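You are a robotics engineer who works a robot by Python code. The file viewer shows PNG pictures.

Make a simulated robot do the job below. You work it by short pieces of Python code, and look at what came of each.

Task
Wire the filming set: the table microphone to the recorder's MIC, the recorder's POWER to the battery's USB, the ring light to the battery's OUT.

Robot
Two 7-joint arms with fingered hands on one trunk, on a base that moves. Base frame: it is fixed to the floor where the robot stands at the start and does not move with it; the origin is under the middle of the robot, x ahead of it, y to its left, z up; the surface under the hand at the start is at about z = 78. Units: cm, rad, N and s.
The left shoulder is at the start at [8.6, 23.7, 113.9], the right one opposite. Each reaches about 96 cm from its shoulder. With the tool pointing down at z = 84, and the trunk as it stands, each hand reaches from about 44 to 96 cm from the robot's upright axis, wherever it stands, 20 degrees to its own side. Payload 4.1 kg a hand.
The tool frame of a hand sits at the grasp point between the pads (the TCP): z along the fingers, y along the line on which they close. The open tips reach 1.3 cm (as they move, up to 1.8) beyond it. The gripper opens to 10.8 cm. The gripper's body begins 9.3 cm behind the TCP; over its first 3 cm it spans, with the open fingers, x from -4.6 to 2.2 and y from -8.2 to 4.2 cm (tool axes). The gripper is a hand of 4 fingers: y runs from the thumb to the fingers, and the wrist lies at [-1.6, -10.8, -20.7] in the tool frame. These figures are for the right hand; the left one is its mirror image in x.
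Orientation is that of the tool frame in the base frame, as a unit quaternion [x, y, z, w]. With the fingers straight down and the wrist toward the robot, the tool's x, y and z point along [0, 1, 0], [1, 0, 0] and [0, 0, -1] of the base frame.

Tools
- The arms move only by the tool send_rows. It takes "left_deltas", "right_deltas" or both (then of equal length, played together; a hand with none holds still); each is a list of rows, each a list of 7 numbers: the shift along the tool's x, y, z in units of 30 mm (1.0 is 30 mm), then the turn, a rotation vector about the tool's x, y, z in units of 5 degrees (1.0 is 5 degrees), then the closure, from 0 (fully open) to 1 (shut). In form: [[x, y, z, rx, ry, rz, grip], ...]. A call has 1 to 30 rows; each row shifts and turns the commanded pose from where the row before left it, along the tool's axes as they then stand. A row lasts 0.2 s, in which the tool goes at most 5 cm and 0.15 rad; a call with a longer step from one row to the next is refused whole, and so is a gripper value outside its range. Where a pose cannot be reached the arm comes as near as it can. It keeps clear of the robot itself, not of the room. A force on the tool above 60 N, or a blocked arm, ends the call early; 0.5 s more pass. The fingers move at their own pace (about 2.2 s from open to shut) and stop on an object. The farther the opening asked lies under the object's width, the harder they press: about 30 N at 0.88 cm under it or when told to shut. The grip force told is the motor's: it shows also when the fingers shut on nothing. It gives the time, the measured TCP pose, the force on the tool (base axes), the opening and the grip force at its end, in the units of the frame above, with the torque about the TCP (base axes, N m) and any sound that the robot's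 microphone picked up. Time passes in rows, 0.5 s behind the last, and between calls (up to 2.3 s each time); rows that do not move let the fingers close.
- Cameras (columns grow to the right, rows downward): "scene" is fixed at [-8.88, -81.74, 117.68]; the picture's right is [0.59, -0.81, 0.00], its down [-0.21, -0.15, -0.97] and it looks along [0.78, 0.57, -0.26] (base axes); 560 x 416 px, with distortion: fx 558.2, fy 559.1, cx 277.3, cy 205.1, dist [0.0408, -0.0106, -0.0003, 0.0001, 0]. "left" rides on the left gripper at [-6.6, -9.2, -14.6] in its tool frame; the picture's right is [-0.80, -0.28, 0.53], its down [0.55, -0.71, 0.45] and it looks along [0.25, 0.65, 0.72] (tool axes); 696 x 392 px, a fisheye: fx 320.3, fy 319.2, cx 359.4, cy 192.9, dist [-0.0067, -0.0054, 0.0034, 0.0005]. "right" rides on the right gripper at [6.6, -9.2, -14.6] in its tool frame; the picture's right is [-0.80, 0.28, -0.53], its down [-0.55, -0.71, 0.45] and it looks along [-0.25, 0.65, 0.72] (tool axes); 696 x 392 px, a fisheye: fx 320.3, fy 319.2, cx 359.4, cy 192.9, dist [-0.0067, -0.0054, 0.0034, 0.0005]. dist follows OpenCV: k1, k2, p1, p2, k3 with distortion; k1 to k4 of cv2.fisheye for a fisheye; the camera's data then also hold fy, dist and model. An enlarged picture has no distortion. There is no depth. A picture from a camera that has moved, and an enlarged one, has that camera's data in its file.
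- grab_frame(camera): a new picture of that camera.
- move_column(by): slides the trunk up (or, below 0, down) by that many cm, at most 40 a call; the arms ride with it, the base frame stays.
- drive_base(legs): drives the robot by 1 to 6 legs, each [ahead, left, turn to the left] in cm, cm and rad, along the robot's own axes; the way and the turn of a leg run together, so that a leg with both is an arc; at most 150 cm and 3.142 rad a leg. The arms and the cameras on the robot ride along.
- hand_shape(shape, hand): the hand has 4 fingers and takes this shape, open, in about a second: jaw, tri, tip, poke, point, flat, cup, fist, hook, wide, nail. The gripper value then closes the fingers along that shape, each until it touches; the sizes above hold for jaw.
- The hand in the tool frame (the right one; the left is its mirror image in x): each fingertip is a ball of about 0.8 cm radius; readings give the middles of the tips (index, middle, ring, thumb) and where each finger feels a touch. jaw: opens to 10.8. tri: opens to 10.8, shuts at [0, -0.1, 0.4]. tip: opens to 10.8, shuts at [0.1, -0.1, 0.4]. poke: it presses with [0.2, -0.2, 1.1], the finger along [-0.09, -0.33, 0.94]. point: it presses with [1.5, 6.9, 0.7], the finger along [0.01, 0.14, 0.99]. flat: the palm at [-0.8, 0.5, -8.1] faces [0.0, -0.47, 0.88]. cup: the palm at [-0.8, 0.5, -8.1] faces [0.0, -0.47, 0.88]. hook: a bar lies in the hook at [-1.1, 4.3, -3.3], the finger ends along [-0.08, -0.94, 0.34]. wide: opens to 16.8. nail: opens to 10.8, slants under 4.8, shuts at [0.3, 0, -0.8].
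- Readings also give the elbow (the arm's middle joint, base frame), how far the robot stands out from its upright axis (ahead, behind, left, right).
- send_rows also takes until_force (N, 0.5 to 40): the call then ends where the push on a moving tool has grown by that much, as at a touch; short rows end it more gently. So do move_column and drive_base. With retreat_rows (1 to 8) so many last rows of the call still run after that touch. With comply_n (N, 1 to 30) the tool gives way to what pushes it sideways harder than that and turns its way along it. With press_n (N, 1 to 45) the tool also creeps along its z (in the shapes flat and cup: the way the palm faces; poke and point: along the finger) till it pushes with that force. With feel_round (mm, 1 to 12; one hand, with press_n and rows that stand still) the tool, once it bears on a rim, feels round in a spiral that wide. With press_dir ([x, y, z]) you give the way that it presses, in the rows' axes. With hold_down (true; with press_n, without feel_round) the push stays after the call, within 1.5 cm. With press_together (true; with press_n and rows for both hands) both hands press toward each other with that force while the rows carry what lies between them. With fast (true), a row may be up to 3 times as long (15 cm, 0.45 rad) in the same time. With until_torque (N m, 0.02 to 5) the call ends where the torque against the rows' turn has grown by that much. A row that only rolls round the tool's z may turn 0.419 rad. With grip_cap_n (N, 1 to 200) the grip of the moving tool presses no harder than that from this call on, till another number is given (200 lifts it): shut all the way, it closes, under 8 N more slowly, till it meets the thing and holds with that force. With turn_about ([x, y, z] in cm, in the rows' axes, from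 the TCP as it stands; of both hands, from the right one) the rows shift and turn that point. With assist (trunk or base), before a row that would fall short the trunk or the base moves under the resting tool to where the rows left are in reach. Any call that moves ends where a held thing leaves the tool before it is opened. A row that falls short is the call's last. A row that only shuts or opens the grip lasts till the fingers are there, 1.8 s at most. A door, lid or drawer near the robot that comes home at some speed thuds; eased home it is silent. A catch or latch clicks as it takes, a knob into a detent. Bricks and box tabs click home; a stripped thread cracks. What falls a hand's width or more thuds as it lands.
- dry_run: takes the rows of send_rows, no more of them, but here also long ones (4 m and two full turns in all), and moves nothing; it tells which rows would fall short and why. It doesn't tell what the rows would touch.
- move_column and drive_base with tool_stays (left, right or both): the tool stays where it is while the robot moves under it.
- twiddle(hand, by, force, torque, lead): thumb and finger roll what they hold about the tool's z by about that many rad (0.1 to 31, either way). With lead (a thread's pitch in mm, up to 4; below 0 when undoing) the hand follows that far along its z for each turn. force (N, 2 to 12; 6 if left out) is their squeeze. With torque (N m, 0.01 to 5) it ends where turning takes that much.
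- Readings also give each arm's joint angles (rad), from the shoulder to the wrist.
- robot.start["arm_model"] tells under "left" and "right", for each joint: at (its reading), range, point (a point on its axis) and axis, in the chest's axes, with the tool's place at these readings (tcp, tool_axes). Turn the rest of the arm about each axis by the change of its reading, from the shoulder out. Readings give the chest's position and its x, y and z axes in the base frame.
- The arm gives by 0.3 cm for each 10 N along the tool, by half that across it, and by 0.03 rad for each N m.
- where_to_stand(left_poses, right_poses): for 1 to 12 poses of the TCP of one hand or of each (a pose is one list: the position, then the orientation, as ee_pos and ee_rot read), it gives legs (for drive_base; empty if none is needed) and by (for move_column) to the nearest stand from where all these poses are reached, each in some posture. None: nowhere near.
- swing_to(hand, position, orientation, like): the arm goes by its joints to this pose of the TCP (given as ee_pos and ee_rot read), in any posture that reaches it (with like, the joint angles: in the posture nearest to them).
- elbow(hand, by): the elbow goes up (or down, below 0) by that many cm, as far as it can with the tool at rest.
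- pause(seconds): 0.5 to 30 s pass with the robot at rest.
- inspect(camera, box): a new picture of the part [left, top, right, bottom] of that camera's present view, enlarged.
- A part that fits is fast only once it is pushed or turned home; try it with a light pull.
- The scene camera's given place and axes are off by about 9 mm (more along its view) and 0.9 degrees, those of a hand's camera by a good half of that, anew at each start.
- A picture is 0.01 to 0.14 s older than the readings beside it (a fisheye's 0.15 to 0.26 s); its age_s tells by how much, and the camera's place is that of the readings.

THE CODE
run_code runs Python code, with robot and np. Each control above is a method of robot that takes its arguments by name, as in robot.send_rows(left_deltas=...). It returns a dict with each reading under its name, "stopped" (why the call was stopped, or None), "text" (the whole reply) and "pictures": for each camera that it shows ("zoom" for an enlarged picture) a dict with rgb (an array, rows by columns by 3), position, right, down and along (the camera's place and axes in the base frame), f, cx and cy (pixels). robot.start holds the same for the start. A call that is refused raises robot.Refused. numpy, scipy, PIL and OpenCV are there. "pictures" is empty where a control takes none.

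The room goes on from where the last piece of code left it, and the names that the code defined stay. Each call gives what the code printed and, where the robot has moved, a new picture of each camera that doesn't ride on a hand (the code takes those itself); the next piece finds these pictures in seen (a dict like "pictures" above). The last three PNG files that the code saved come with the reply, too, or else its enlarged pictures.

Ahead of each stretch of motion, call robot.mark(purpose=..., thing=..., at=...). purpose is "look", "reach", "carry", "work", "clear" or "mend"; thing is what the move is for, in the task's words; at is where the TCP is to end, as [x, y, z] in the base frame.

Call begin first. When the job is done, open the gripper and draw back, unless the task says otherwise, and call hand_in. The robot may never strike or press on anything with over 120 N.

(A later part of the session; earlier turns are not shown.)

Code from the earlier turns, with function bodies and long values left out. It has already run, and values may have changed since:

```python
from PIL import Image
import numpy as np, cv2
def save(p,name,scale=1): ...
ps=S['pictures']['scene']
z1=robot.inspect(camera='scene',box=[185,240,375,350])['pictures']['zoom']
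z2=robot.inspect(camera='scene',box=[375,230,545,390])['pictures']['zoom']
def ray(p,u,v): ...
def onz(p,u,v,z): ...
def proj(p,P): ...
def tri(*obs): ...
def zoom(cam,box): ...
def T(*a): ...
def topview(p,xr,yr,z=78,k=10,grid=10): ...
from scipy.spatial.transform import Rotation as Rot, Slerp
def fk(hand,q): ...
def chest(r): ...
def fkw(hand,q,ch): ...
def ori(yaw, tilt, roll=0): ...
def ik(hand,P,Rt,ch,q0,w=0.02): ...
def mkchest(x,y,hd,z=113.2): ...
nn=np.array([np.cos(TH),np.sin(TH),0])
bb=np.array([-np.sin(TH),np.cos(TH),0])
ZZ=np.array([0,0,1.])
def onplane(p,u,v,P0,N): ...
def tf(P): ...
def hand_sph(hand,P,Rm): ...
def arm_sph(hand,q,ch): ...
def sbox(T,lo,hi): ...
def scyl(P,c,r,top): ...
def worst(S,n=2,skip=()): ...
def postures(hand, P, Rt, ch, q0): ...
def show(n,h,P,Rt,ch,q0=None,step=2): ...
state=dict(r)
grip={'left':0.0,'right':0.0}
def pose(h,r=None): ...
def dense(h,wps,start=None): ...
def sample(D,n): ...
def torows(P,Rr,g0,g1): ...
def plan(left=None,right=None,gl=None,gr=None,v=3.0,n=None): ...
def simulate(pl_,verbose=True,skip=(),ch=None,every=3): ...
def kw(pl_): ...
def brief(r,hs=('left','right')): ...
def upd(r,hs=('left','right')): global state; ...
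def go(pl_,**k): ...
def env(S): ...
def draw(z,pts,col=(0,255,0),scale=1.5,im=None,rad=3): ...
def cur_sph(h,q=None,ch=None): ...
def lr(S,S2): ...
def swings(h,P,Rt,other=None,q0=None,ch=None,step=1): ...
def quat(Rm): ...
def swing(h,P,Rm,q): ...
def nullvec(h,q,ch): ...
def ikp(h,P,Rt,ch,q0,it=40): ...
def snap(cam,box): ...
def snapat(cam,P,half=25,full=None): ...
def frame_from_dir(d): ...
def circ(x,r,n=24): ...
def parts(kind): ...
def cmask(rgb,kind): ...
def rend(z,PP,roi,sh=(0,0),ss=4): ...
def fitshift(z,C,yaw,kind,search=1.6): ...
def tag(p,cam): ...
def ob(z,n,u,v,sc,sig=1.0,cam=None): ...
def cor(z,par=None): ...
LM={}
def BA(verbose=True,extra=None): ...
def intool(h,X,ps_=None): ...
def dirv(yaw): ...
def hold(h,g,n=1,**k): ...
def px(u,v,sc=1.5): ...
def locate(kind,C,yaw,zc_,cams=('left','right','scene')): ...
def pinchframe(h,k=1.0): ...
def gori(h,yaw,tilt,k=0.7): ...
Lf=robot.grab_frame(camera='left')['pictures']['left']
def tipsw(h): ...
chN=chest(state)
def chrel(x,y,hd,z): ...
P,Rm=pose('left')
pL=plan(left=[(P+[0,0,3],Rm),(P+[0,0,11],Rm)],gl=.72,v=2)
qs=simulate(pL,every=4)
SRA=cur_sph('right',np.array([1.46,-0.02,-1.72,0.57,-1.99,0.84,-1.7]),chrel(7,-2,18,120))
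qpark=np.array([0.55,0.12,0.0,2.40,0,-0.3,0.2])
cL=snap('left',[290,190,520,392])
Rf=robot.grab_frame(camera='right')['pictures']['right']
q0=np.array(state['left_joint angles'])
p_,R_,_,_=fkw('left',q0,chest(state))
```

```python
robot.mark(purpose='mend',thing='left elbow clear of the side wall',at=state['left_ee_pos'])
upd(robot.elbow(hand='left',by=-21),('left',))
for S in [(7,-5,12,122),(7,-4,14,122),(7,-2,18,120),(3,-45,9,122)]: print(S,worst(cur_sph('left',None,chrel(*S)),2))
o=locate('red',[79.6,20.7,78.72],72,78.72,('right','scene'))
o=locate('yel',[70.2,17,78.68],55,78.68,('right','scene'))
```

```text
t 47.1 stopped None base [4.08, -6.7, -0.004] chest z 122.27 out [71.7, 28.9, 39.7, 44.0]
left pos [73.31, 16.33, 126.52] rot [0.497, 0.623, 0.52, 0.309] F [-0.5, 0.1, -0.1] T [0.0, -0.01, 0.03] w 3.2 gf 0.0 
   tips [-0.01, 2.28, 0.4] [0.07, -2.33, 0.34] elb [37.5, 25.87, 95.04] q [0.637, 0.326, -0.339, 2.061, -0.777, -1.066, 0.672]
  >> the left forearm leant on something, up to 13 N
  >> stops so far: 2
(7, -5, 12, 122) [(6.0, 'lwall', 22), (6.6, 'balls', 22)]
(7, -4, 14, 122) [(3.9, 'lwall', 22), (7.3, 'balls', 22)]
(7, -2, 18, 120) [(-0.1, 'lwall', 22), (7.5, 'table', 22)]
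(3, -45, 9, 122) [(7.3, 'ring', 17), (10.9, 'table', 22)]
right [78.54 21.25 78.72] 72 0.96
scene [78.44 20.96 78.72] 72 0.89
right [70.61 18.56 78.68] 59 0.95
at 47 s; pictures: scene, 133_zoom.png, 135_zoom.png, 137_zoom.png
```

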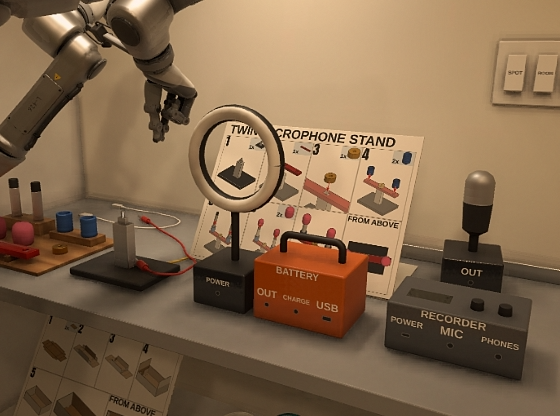

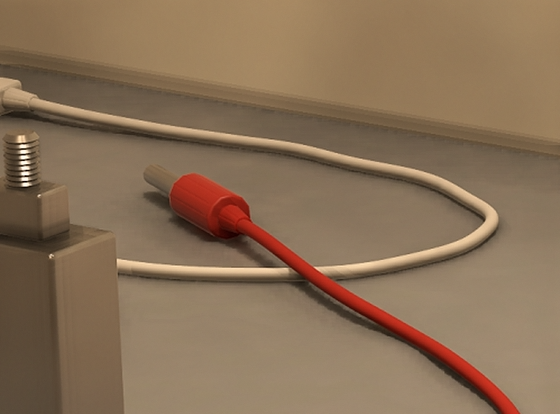

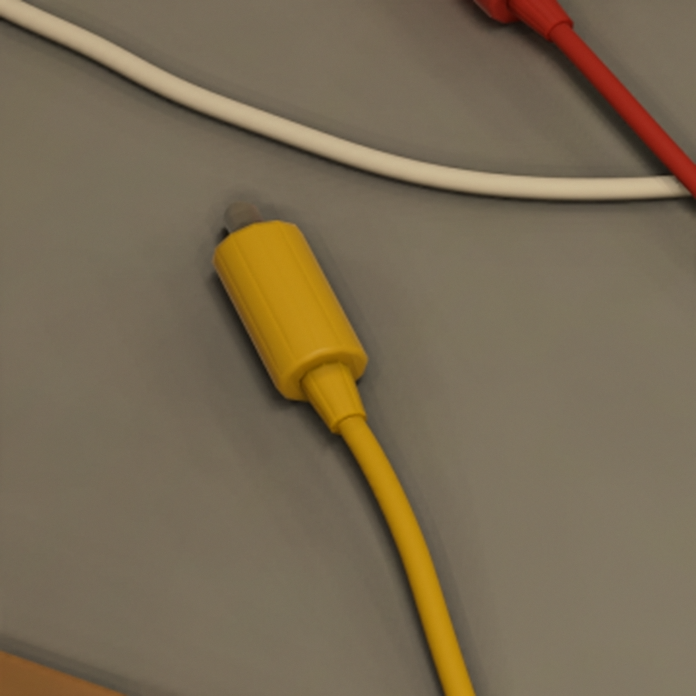

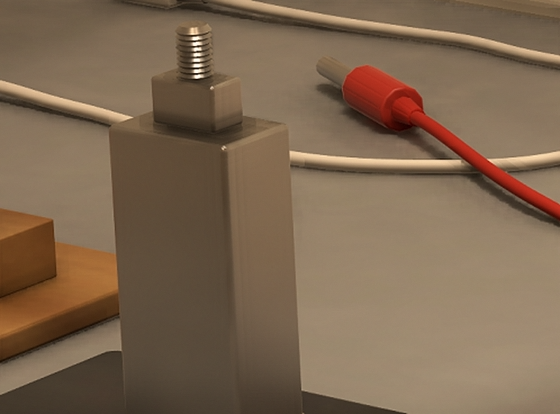

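```python
def base(): return np.array(state['robot x, y, heading'])
def leg_to(x,y,hd):
    b=base(); th=np.radians(hd)-b[2]; d=Rot.from_euler('z',-b[2]).apply([x-b[0],y-b[1],0])[:2]
    if abs(th)>1e-4:
        V=np.array([[np.sin(th),-(1-np.cos(th))],[1-np.cos(th),np.sin(th)]])/th; d=np.linalg.solve(V,d)
    return [float(d[0]),float(d[1]),float(th)]
def check_drive(x,y,hd,n=6):
    b=base(); z=state['chest position'][2]
    for t in np.linspace(0,1,n):
        ch=chrel(b[0]+(x-b[0])*t,b[1]+(y-b[1])*t,np.degrees(b[2])+(hd-np.degrees(b[2]))*t,z)
        print(round(t,2),'L',worst(cur_sph('left',None,ch),1),'R',worst(cur_sph('right',None,ch),1),fkw('right',np.array(state['right_joint angles']),ch)[0].round(1))
S1=(6.5,-4,14); print(leg_to(*S1)); check_drive(*S1,3)
ch=chrel(*S1,122.3)
q=np.array(state['right_joint angles']); p0,R0,_,_=fkw('right',q,ch)
Pg=np.array([78.5,21.15,78.2]); Rg=ori(72,6)
for t in np.linspace(0,1,9):
    Pt=p0+(Pg-p0)*t; Rt=Slerp([0,1],Rot.from_matrix([R0,Rg]))(t).as_matrix(); q,e=ik('right',Pt,Rt,ch,q,w=.2); S=cur_sph('right',q,ch)
    print(Pt.round(0),round(e,1),q,fkw('right',q,ch)[2][3].round(0),worst(S,2,('table',)),lr(S,cur_sph('left',None,ch)))
```

```text
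[2.733252118297502, 2.3965620397044924, 0.24834609527920615]
0.0 L [(4.6, 'balls', 22)] R [(7.3, 'ring', 6)] [ 60.7  -4.5 104.1]
0.5 L [(6.0, 'balls', 22)] R [(12.0, 'ring', 25)] [ 61.2   3.8 104.1]
1.0 L [(3.8, 'lwall', 22)] R [(13.3, 'ring', 24)] [ 60.8  12.  104.1]
[ 61.  12. 104.] 0.0 [ 1.66  0.8  -1.45  1.93 -2.06  1.11 -1.49] [ 58. -29. 133.] [(13.4, 'ring', 24), (17.3, 'post', 9)] 3.9
[ 63.  13. 101.] 0.0 [ 1.62  0.73 -1.48  1.84 -2.12  1.13 -1.43] [ 59. -27. 131.] [(11.7, 'ring', 24), (16.3, 'card', 8)] 2.1
[65. 14. 98.] 0.0 [ 1.59  0.65 -1.5   1.74 -2.16  1.15 -1.39] [ 59. -25. 129.] [(10.1, 'ring', 22), (13.5, 'cup1', 9)] 1.4
[67. 15. 94.] 0.0 [ 1.56  0.57 -1.52  1.61 -2.2   1.17 -1.36] [ 59. -22. 126.] [(8.0, 'ring', 22), (10.6, 'cup1', 9)] 3.5
[70. 17. 91.] 0.0 [ 1.52  0.49 -1.54  1.47 -2.22  1.18 -1.34] [ 59. -20. 124.] [(6.1, 'ring', 22), (8.5, 'cup1', 9)] 3.9
[72. 18. 88.] 0.0 [ 1.48  0.4  -1.55  1.31 -2.23  1.17 -1.34] [ 59. -17. 122.] [(4.4, 'ring', 22), (7.8, 'cup1', 9)] 5.7
[74. 19. 85.] 0.0 [ 1.45  0.3  -1.56  1.12 -2.24  1.16 -1.36] [ 58. -14. 119.] [(3.4, 'ring', 22), (8.2, 'cup1', 10)] 8.4
[76. 20. 81.] 0.0 [ 1.4   0.18 -1.55  0.87 -2.25  1.14 -1.4 ] [ 56. -10. 116.] [(3.4, 'ring', 22), (9.1, 'wall', 1)] 10.5
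[78. 21. 78.] 0.0 [ 1.36  0.02 -1.51  0.51 -2.25  1.08 -1.51] [ 52.  -5. 113.] [(6.1, 'ring', 22), (6.8, 'wall', 1)] 11.1
at 47 s; pictures: none, as the robot has not moved
```

```python
robot.mark(purpose='reach',thing='microphone lead, far plug',at=[78.5,21.2,78.3])
robot.hand_shape(shape='nail',hand='right'); grip['right']=0
upd(robot.drive_base(legs=[leg_to(*S1)]))
o=locate('red',[78.5,21.15,78.72],72,78.72,('right',))
Rg=ori(72,6)
p=plan(right=[([69,13.5,95],ori(92,11)),([76.5,19,86],ori(76,7)),([78.3,20.9,82.5],Rg)],gr=.77,v=2.5); simulate(p,every=2); print(robot.dry_run(**kw(p))['text'])
```

```text
t 49.7 stopped None base [6.51, -3.93, 0.247] chest z 122.29 out [71.7, 28.9, 39.8, 43.9]
left pos [67.95, 35.41, 126.57] rot [0.416, 0.678, 0.554, 0.244] F [0.8, -0.7, 0.2] T [0.01, -0.06, -0.04] w 3.2 gf 0.0 
   tips [-0.01, 2.28, 0.4] [0.07, -2.33, 0.34] elb [30.84, 35.53, 94.96] q [0.635, 0.328, -0.339, 2.059, -0.778, -1.063, 0.674]
right pos [61.0, 12.18, 103.66] rot [0.576, 0.808, 0.074, -0.101] F [-0.7, -0.1, -0.6] T [0.0, -0.01, 0.01] w 9.96 gf 0.0 
   tips [0.0, 6.05, 0.32] [-0.63, -6.03, 0.15] elb [58.2, -29.64, 132.58] q [1.658, 0.801, -1.447, 1.93, -2.065, 1.107, -1.487]
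  >> stops so far: 2
right [78.6  21.21 78.72] 72 0.95
0  r [ 61.  12. 104.] e0.0 elb[ 58. -29. 132.] [(13.0, 'ring', 24), (17.1, 'post', 9)] LR 4.0
2  r [ 63.  12. 102.] e0.0 elb[ 59. -28. 131.] [(11.8, 'ring', 24), (15.8, 'card', 8)] LR 2.7
4  r [66. 13. 98.] e0.0 elb[ 59. -26. 129.] [(10.1, 'ring', 24), (13.3, 'card', 8)] LR 1.6
6  r [70. 14. 94.] e0.0 elb[ 59. -23. 126.] [(7.9, 'ring', 22), (11.6, 'cup1', 9)] LR 3.8
8  r [73. 16. 91.] e0.0 elb[ 59. -19. 124.] [(5.9, 'ring', 22), (10.4, 'cup1', 9)] LR 4.2
10  r [75. 18. 88.] e0.0 elb[ 58. -14. 121.] [(4.7, 'ring', 22), (10.1, 'table', 0)] LR 5.8
12  r [77. 20. 84.] e0.0 elb[ 56. -10. 118.] [(4.9, 'ring', 22), (6.6, 'table', 0)] LR 8.0
14  r [78. 21. 82.] e0.0 elb[ 54.  -7. 116.] [(4.9, 'table', 0), (5.8, 'ring', 22)] LR 8.5
q end {'right': array([ 1.43,  0.1 , -1.52,  0.68, -2.21,  1.16, -1.46])}
every row is in reach
right fingertips at the last pose, as now bent (base frame): [[84.1, 18.9, 82.2], [77.5, 19.5, 87.5], [76.5, 17.9, 88.2], [72.3, 22.0, 82.2]]
at 52 s; pictures: scene, 142_zoom.png
```

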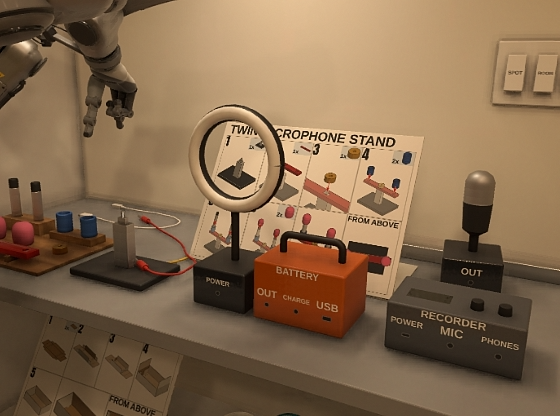

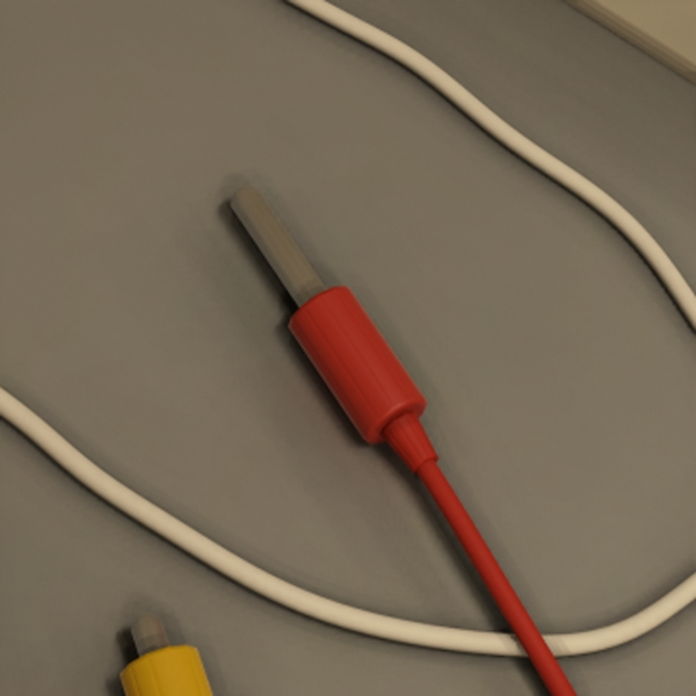

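```python
go(p)
print(state['right_fingertips'])
cR=snap('right',[260,190,440,380]); Image.fromarray(draw(cor(cR),np.r_[tipsw('right'),[[78.55,21.2,78.72]]])).save('z2.png')
cS=snapat('scene',pose('right')[0]-[0,0,1.5],22); Image.fromarray(draw(cor(cS),np.r_[tipsw('right'),[[78.55,21.2,78.72]]])).save('z1.png')
o=locate('red',[78.5,21.15,78.72],72,78.72,('right',))
```

```text
t 57.1 stopped None base [6.51, -3.94, 0.247] chest z 122.29 out [81.4, 28.9, 39.8, 31.2]
right pos [78.27, 20.85, 82.5] rot [0.809, 0.586, 0.043, -0.03] F [-0.2, 0.6, 0.7] T [0.0, -0.02, 0.02] w 2.48 gf 0.0 
   tips [0.12, 2.06, -0.79] [-0.04, -2.06, -0.88] elb [54.66, -7.97, 116.56] q [1.436, 0.117, -1.534, 0.721, -2.204, 1.171, -1.431]
  >> right joints allow a turn about the tool's z of: [0.349, -1.047]
  >> stops so far: 2
  err right [-0.03 -0.05  0.  ] [-0.03 -0.1  -0.17]
[[0.12, 2.06, -0.79], [-0.89, -0.39, -4.97], [-2.69, -0.79, -6.01], [-0.04, -2.06, -0.88]]
right [78.61 21.29 78.72] 72 0.72
at 57 s; pictures: scene, z2.png, z1.png
```

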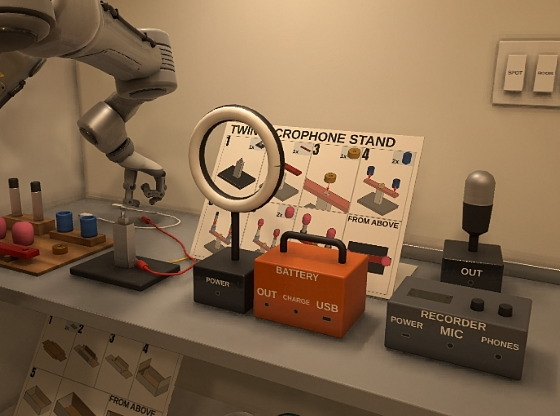

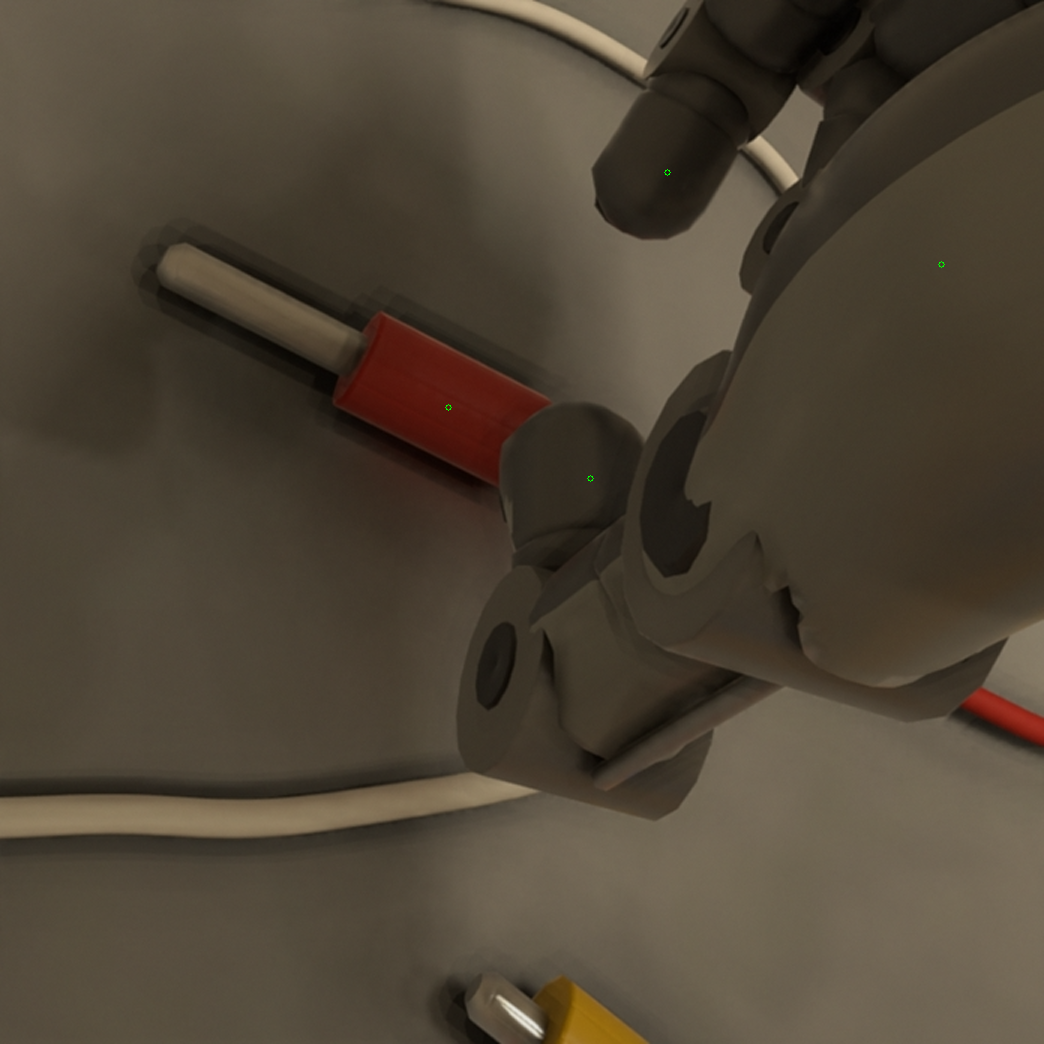

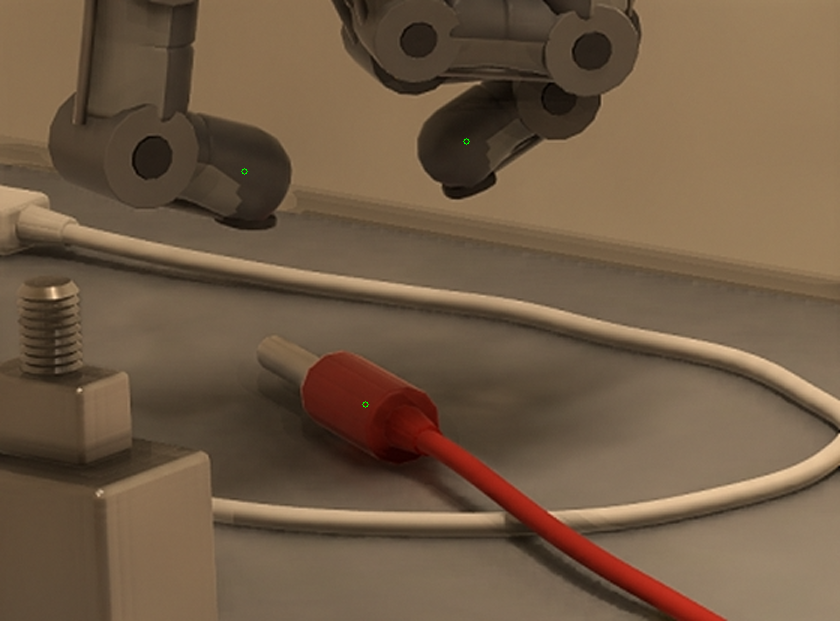

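```python
print({k:v for k,v in Lf.items() if k in('position',)})
zs1=snap('scene',[380,120,520,310]); save(zs1,'z1.png',2)
Sc=cor(tag(ps,'scene'))
A0=np.array([66.62,-5.53,78.4]); up=LM['cardTL']-A0; Nc=np.cross(bb,up); Nc/=np.linalg.norm(Nc)
print('card TR',tf(onplane(Sc,*px(1062,342,2.5),A0,Nc)),'BR',tf(onplane(Sc,*px(975,745,2.5),A0,Nc)))
for n,(u,v) in dict(ringFL=(38,342),ringFR=(262,393),batFL=(305,408),batFR=(697,499),batBR=(795,380)).items(): print(n,tf(onz(cor(tag(z1,'scene')),*px(u,v),78)))
z2c=cor(tag(z2,'scene')); z1c=cor(tag(z1,'scene'))
for n,(u,v) in dict(recFL=(142,456),recFR=(664,579)).items(): print(n,tf(onz(z2c,*px(u,v),78)))
print('ring base top',tf(onplane(z1c,*px(258,224),onz(z1c,*px(262,393),78),nn)),'rec top',tf(onplane(z2c,*px(693,388),onz(z2c,*px(664,579),78),nn)))
for h in (84.5,85,85.5): print(h,'mic top',[tf(onz(z2c,*px(u,v),h)) for u,v in [(365,108),(601,134),(588,60),(374,38)]])
```

```text
{'position': array([67.11, 15.7 , 98.25])}
card TR [ 79.83 -57.84 104.66] BR [ 65.16 -57.51  78.81]
ringFL [ 48.73 -28.54  78.  ]
ringFR [ 49.13 -38.18  78.  ]
batFL [ 48.84 -40.14  78.  ]
batFR [ 49.36 -54.98  78.  ]
batBR [ 59.8  -54.94  78.  ]
recFL [ 49.7 -61.3  78. ]
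recFR [ 50.2  -79.19  78.  ]
ring base top [ 49.13 -37.98  84.57] rec top [ 50.2  -79.22  85.08]
84.5 mic top [array([ 73.78, -64.06,  84.5 ]), array([ 75.67, -73.89,  84.5 ]), array([ 86.26, -72.24,  84.5 ]), array([ 84.41, -62.4 ,  84.5 ])]
85 mic top [array([ 72.35, -64.29,  85.  ]), array([ 74.21, -73.98,  85.  ]), array([ 84.65, -72.35,  85.  ]), array([ 82.83, -62.66,  85.  ])]
85.5 mic top [array([ 70.92, -64.53,  85.5 ]), array([ 72.75, -74.07,  85.5 ]), array([ 83.03, -72.46,  85.5 ]), array([ 81.24, -62.92,  85.5 ])]
at 57 s; pictures: z1.png
```

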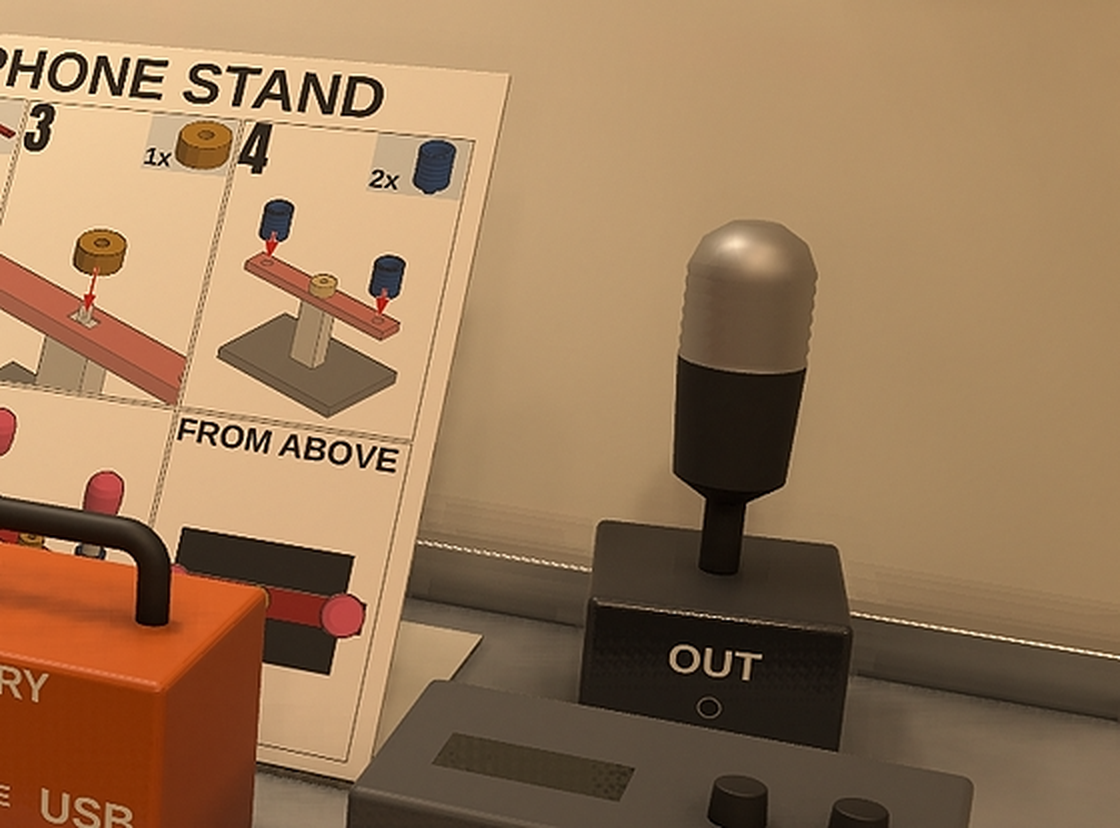

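```python
def nail_down(C,yaw,tilt=8,back=0.2,g=None,h='right',zt=78.0):
    Rg=ori(yaw,tilt); G=np.array(C,float)-back*dirv(yaw); G[2]=zt+0.75; Pg=G-Rg@np.array([0.12,0,-0.84])
    P,_=pose(h); n=max(5,int(np.ceil((P[2]-Pg[2])/0.6)))
    wp=[(Pg+[0,0,1.8],Rg),(Pg,Rg)] if P[2]-Pg[2]>2.5 else [(Pg,Rg)]
    return plan(**{h:wp},gr=g,gl=g,n=min(n,30))
def nail_shut(h='right',cap=5,press=3):
    P,Rm=pose(h); dn=[float(x) for x in Rm.T@[0,0,-1.]]; g=grip[h]
    r=robot.send_rows(**{h+'_deltas':[[0,0,0,0,0,0,g]]*2+[[0,0,0,0,0,0,1.]]},press_n=press,press_dir=dn,grip_cap_n=cap); grip[h]=1.; upd(r,(h,)); print(tipsw(h)[[0,3]])
p=nail_down([78.58,21.22,0],72); go(p,until_force=3); print(tipsw('right')[[0,3]])
cR=snap('right',[260,190,440,380]); Image.fromarray(draw(cor(cR),tipsw('right'))).save('z2.png')
cS=snapat('scene',pose('right')[0]+[0,0,1],22); Image.fromarray(draw(cor(cS),tipsw('right'))).save('z1.png')
```

```text
t 60.2 stopped stopped in row 8 (right hand): the force on the tool changed by as much as was asked; the commanded pose now lies on the row's line, as far along as the tool got base [6.51, -3.94, 0.247] chest z 122.29 out [81.7, 28.9, 39.8, 31.4]
right pos [78.6, 21.0, 78.04] rot [0.808, 0.585, 0.056, -0.041] F [-0.9, -0.9, 1.0] T [-0.01, 0.04, 0.01] w 2.52 gf 0.0 
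   tips [0.12, 2.06, -0.79] [-0.04, -2.06, -0.88] elb [53.37, -6.96, 113.57] q [1.37, 0.063, -1.546, 0.606, -2.239, 1.063, -1.429]
  >> right_touch: [[0.11, 1.72, 0.0], -, -, -]
  >> right joints allow a turn about the tool's z of: [0.175, -0.873]
  >> stops so far: 2
  >> stopped in row 8 (right hand): the force on the tool changed by as much as was asked; the commanded pose now lies on the row's line, as far along as the tool got
  err right [ 0.08 -0.03  0.14] [-0.03  0.05 -0.19]
[[80.56 20.37 78.84]
 [76.59 21.49 78.91]]
at 60 s; pictures: scene, z2.png, z1.png
```

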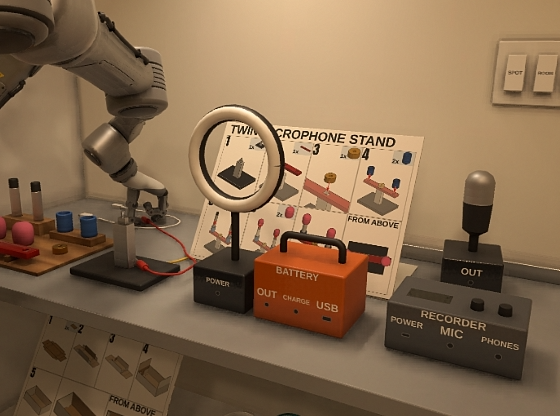

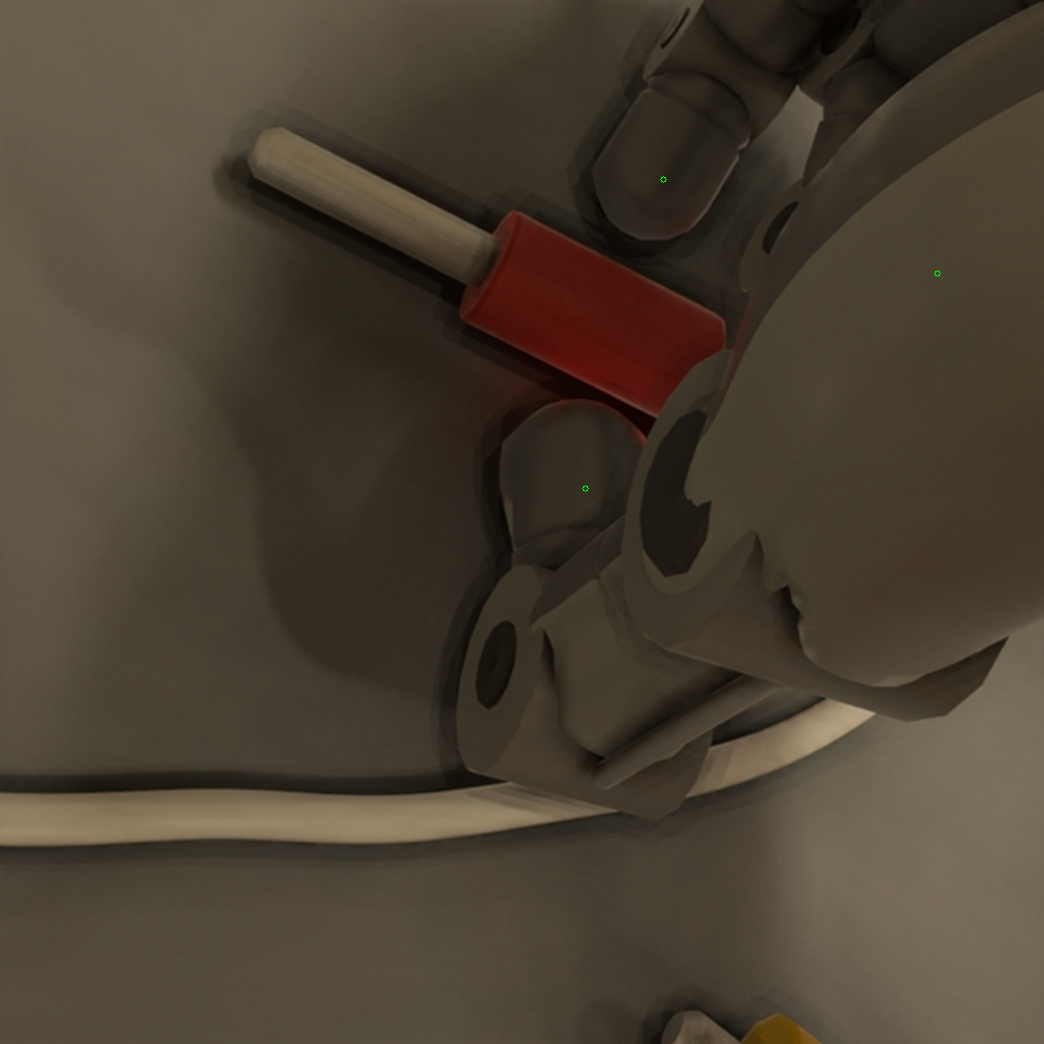

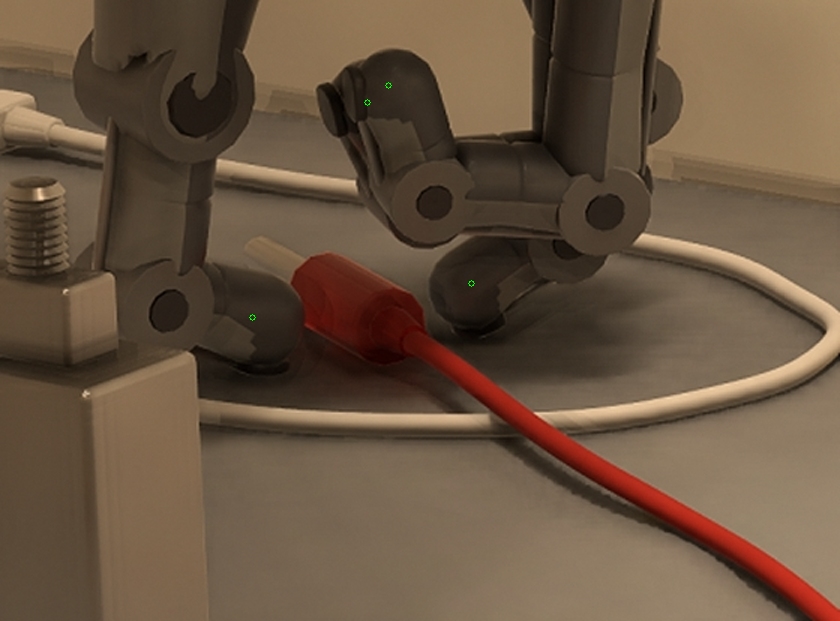

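```python
nail_shut()
def handview(name='z2.png',h='right',box=None):
    box=box or ([260,170,440,360] if h=='right' else [290,190,450,370])
    z=snap(h,box); Image.fromarray(draw(cor(z),tipsw(h))).save(name); return z
def sceneview(P=None,half=22,name='z1.png'):
    z=snapat('scene',pose('right')[0]+[0,0,1] if P is None else P,half); Image.fromarray(draw(cor(z),tipsw('right'))).save(name); return z
handview(); sceneview();
```

```text
t 61.7 stopped None base [6.51, -3.94, 0.247] chest z 122.29 out [81.3, 28.9, 39.8, 31.4]
right pos [78.64, 21.04, 77.84] rot [0.807, 0.586, 0.056, -0.041] F [-0.3, -0.7, 1.8] T [0.01, -0.01, 0.0] w 1.16 gf 4.7 
   tips [0.33, 1.32, -0.8] [0.09, -1.36, -0.85] elb [53.03, -6.98, 113.35] q [1.368, 0.061, -1.546, 0.604, -2.239, 1.063, -1.429]
  >> left_mean force: [0.05, 0.15, -0.05]
  >> right_mean force: [0.5, -0.34, 2.73]
  >> right_touch: [[0.17, 0.82, -0.48], -, -, [0.13, -0.59, -0.77]]
  >> right joints allow a turn about the tool's z of: [0.175, -0.873]
  >> stops so far: 2
[[79.96 20.84 78.68]
 [77.34 21.43 78.7 ]]
at 62 s; pictures: scene, z2.png, z1.png
```

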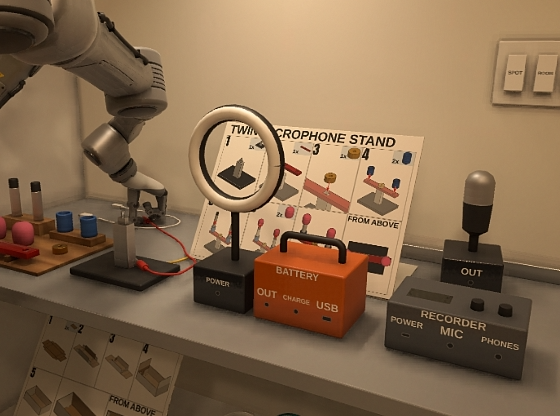

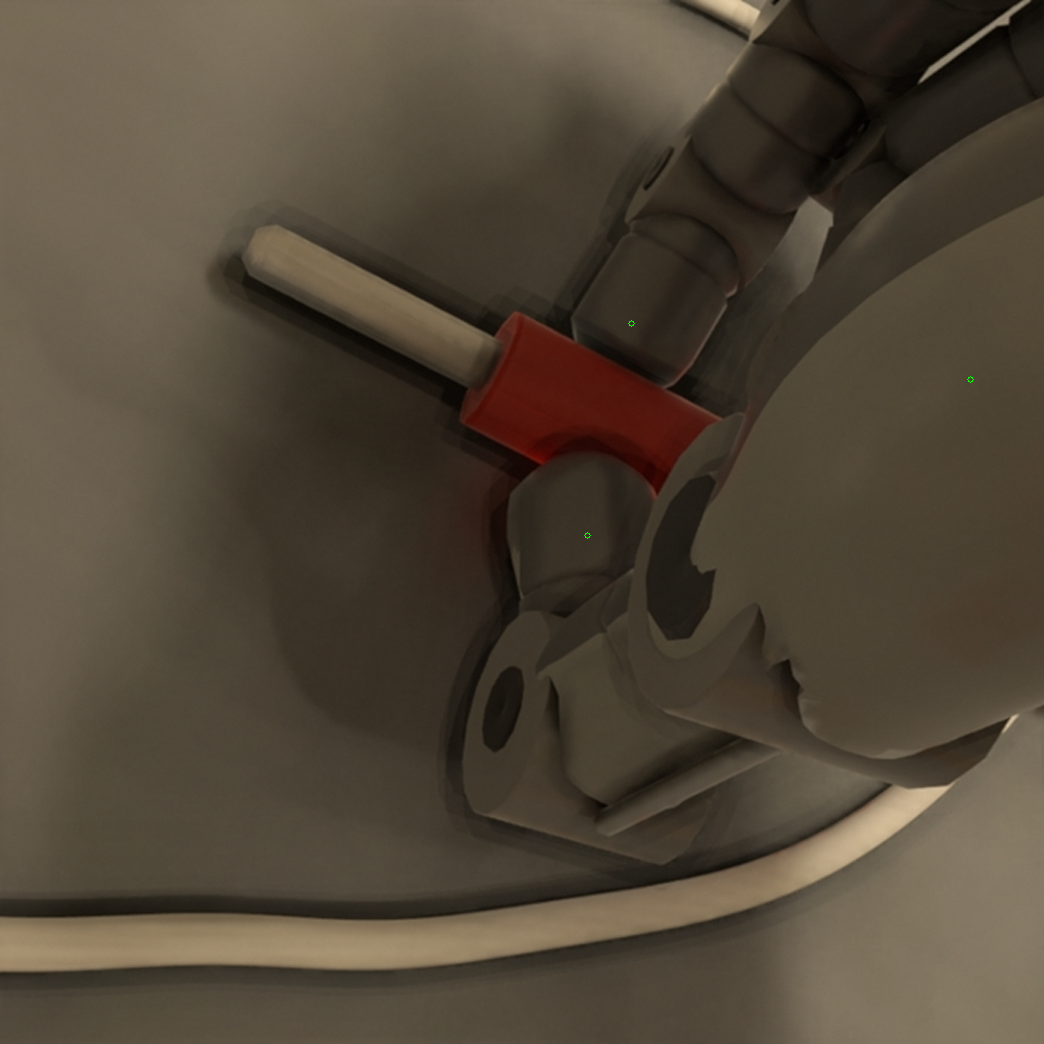

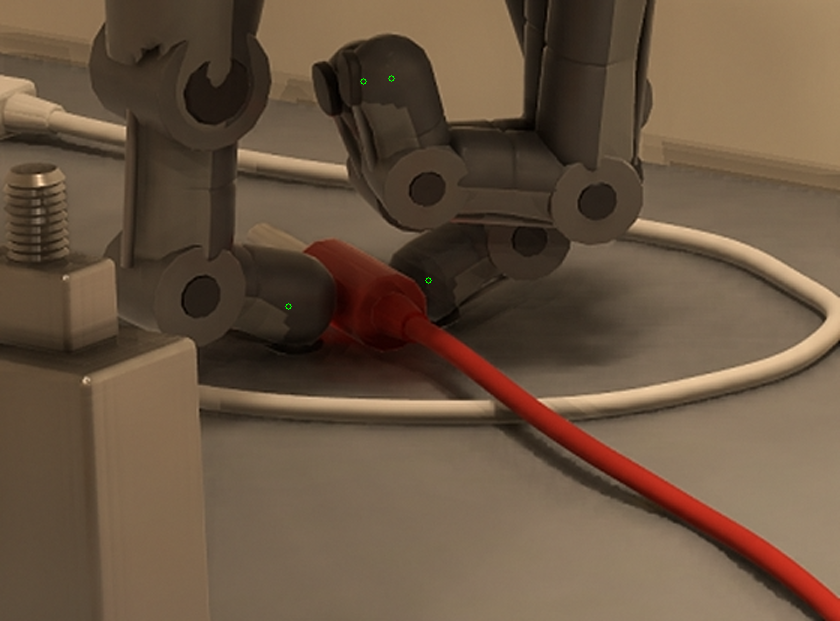

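```python
def W(a,b,z): return a*nn+b*bb+z*ZZ
P,Rm=pose('right')
for zend in (104,110):
    p=plan(right=[(P+[0,0,2.5],Rm),([74,13,88],ori(60,8)),([67,0,99],ori(32,8)),([64,-7,zend],ori(14,8))],v=3); simulate(p,every=3); print(robot.dry_run(**kw(p))['text'][:300])
q0=np.array([1.6,0.7,-1.5,1.9,-2.2,1.6,-0.3])
for S in [(-9,-45,9,128),(-9,-40,9,135),(-3,-45,9,130),(5,-45,9,130)]:
    X=W(S[0],S[1],0); ch=chrel(X[0],X[1],S[2],S[3]); print('###',S,'L',worst(cur_sph('left',None,ch),1))
    for n,Pp,Rt in [('MIC',W(48,-70,80),ori(9,8)),('pick2',W(43,-28,78),ori(105,8)),('micOUT',W(73,-69,80),ori(17,8,10)),('USB',W(47.5,-52,80),ori(9,8))]:
        q,e=ik('right',Pp,Rt,ch,q0,w=.2); S_=cur_sph('right',q,ch); print(n,round(e,1),q,tf(fkw('right',q,ch)[2][3]).round(0),worst(S_,2,('table',)),'LR',lr(S_,cur_sph('left',None,ch)))
```

```text
0  r [79. 21. 78.] e0.0 elb[ 53.  -6. 113.] [(0.3, 'table', 0), (5.4, 'ring', 22)] LR 11.3
3  r [78. 19. 83.] e0.0 elb[ 56. -10. 117.] [(4.7, 'ring', 22), (5.8, 'table', 0)] LR 8.7
6  r [74. 13. 88.] e0.0 elb[ 58. -16. 122.] [(4.8, 'ring', 22), (10.2, 'cup1', 9)] LR 5.4
9  r [71.  7. 93.] e0.0 elb[ 59. -20. 125.] [(6.6, 'card', 7), (7.1, 'ring', 22)] LR 2.7
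12  r [68.  1. 98.] e0.0 elb[ 59. -24. 128.] [(6.2, 'card', 0), (9.6, 'ring', 22)] LR 3.8
15  r [ 65.  -5. 103.] e0.0 elb[ 59. -29. 130.] [(7.3, 'ring', 7), (11.3, 'card', 0)] LR 7.6
17  r [ 64.  -7. 104.] e0.0 elb[ 58. -30. 131.] [(5.7, 'ring', 7), (13.0, 'card', 0)] LR 9.1
q end {'right': array([ 1.61,  0.81, -1.45,  1.77, -1.74,  2.  , -0.3 ])}
every row is in reach
right fingertips at the last pose, as now bent (base frame): [[64.6, -8.4, 105.0], [62.4, -7.2, 109.3], [60.5, -7.3, 109.8], [63.7, -5.9, 105.1]]
0  r [79. 21. 78.] e0.0 elb[ 53.  -6. 113.] [(0.3, 'table', 0), (5.4, 'ring', 22)] LR 11.3
3  r [78. 19. 84.] e0.0 elb[ 56. -10. 117.] [(4.6, 'ring', 22), (6.0, 'table', 0)] LR 8.6
6  r [74. 13. 88.] e0.0 elb[ 58. -16. 122.] [(4.9, 'ring', 22), (10.1, 'card', 8)] LR 5.1
9  r [70.  6. 93.] e0.0 elb[ 59. -21. 125.] [(6.3, 'card', 7), (7.1, 'ring', 22)] LR 2.9
12  r [67.  0. 99.] e0.0 elb[ 59. -25. 128.] [(6.6, 'card', 0), (9.9, 'ring', 22)] LR 4.1
15  r [ 65.  -5. 106.] e0.0 elb[ 58. -29. 132.] [(8.6, 'ring', 7), (12.4, 'card', 0)] LR 8.1
18  r [ 64.  -7. 110.] e0.0 elb[ 57. -30. 136.] [(8.3, 'ring', 7), (15.7, 'card', 0)] LR 11.4
q end {'right': array([ 1.76,  0.85, -1.49,  1.76, -1.62,  2.  , -0.34])}
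every row is in reach
right fingertips at the last pose, as now bent (base frame): [[64.6, -8.4, 111.0], [62.4, -7.2, 115.3], [60.5, -7.2, 115.9], [63.7, -5.9, 111.1]]
### (-9, -45, 9, 128) L [(14.8, 'ring', 17)]
MIC 0.0 [ 1.19  0.7  -1.68  1.49 -2.15  1.57 -0.33] [ 34. -84. 120.] [(-0.8, 'rec', 1), (3.3, 'knobs', 1)] LR 27.2
pick2 0.0 [ 1.43  0.05 -1.87  1.36 -2.46  1.   -1.1 ] [ 36. -58. 121.] [(0.0, 'ringbase', 1), (5.4, 'ringpole', 8)] LR 4.9
micOUT 1.1 [ 1.18  0.23 -0.53  0.13 -2.85  1.12 -1.41] [ 36. -68. 117.] [(-2.8, 'micbase', 9), (0.1, 'mic', 16)] LR 26.2
USB 0.0 [ 1.23  0.31 -1.6   1.23 -2.1   1.73 -0.26] [ 36. -70. 116.] [(-1.8, 'ring', 17), (-0.2, 'bat', 9)] LR 16.1
### (-9, -40, 9, 135) L [(21.4, 'ring', 17)]
MIC 0.0 [ 1.08  0.7  -1.71  1.34 -2.23  1.43 -0.38] [ 32. -80. 123.] [(-0.8, 'rec', 1), (3.3, 'knobs', 1)] LR 34.4
pick2 0.0 [ 1.32  0.07 -1.97  1.31 -2.6   0.92 -1.02] [ 35. -56. 123.] [(0.0, 'ringbase', 1), (5.4, 'ringpole', 8)] LR 12.2
micOUT 3.1 [ 1.07  0.27 -0.54  0.12 -2.85  0.93 -1.42] [ 35. -66. 120.] [(-2.1, 'micbase', 0), (0.7, 'mic', 16)] LR 30.2
USB 0.0 [ 1.11  0.34 -1.64  1.16 -2.2   1.61 -0.3 ] [ 34. -67. 120.] [(-1.8, 'ring', 17), (-0.2, 'bat', 9)] LR 23.8
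### (-3, -45, 9, 130) L [(13.1, 'ring', 25)]
MIC 0.0 [ 1.15  0.72 -1.72  1.64 -2.19  1.6  -0.17] [ 39. -85. 121.] [(-0.8, 'rec', 1), (3.3, 'knobs', 1)] LR 29.3
pick2 0.0 [ 1.4  -0.01 -1.91  1.46 -2.54  1.11 -0.96] [ 41. -57. 121.] [(0.0, 'ringbase', 1), (5.4, 'ringpole', 8)] LR 4.0
micOUT 0.0 [ 1.16  0.44 -1.41  0.6  -2.12  1.21 -1.09] [ 41. -75. 118.] [(-3.6, 'micbase', 9), (-0.5, 'mic', 9)] LR 31.6
USB 0.0 [ 1.17  0.31 -1.64  1.38 -2.11  1.76 -0.1 ] [ 41. -70. 116.] [(-1.8, 'ring', 17), (-0.2, 'bat', 9)] LR 15.3
### (5, -45, 9, 130) L [(7.7, 'ring', 24)]
MIC 0.0 [ 1.1   0.74 -1.77  1.86 -2.23  1.68  0.03] [ 46. -86. 119.] [(-0.8, 'rec', 1), (3.3, 'knobs', 1)] LR 30.3
pick2 0.0 [ 1.39 -0.08 -1.94  1.61 -2.58  1.29 -0.8 ] [ 48. -54. 120.] [(0.0, 'ringbase', 1), (5.4, 'ringpole', 8)] LR 5.3
micOUT 0.0 [ 1.16  0.64 -1.56  1.09 -2.11  1.28 -0.77] [ 48. -82. 120.] [(-3.6, 'micbase', 9), (-0.5, 'mic', 9)] LR 31.1
USB 0.0 [ 1.13  0.31 -1.68  1.59 -2.11  1.83  0.11] [ 49. -71. 115.] [(-1.8, 'ring', 17), (-0.2, 'bat', 9)] LR 14.3
at 62 s; pictures: scene
```

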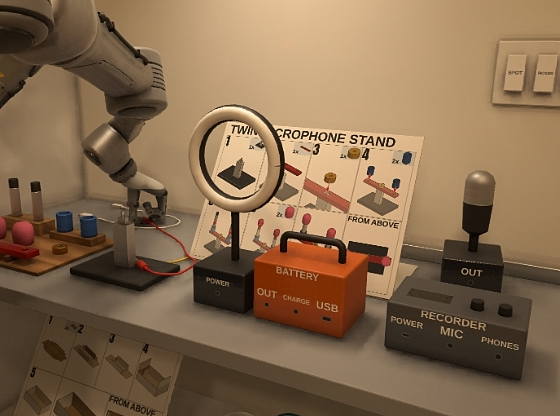

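```python
robot.mark(purpose='carry',thing='microphone lead to the recorder MIC',at=[63,-6,108])
P,Rm=pose('right')
p=plan(right=[(P+[-0.1,-0.3,3.2],Rm)],n=6); go(p)
zr1=handview(); zs1=sceneview()
```

```text
t 63.4 stopped None base [6.51, -3.94, 0.247] chest z 122.29 out [81.1, 28.9, 39.8, 31.1]
right pos [78.51, 20.78, 81.15] rot [0.807, 0.586, 0.056, -0.042] F [0.1, -0.4, -1.1] T [-0.02, 0.0, 0.02] w 0.9 gf 4.7 
   tips [0.33, 1.3, -0.65] [0.09, -1.36, -0.85] elb [54.48, -8.39, 116.03] q [1.415, 0.126, -1.546, 0.728, -2.217, 1.122, -1.398]
  >> right_touch: [[0.29, 0.72, -0.7], -, -, [0.04, -0.75, -0.82]]
  >> right joints allow a turn about the tool's z of: [0.349, -1.047]
  >> stops so far: 2
  err right [-0.03  0.04  0.11] [0.09 0.07 0.01]
at 63 s; pictures: scene, z2.png, z1.png
```

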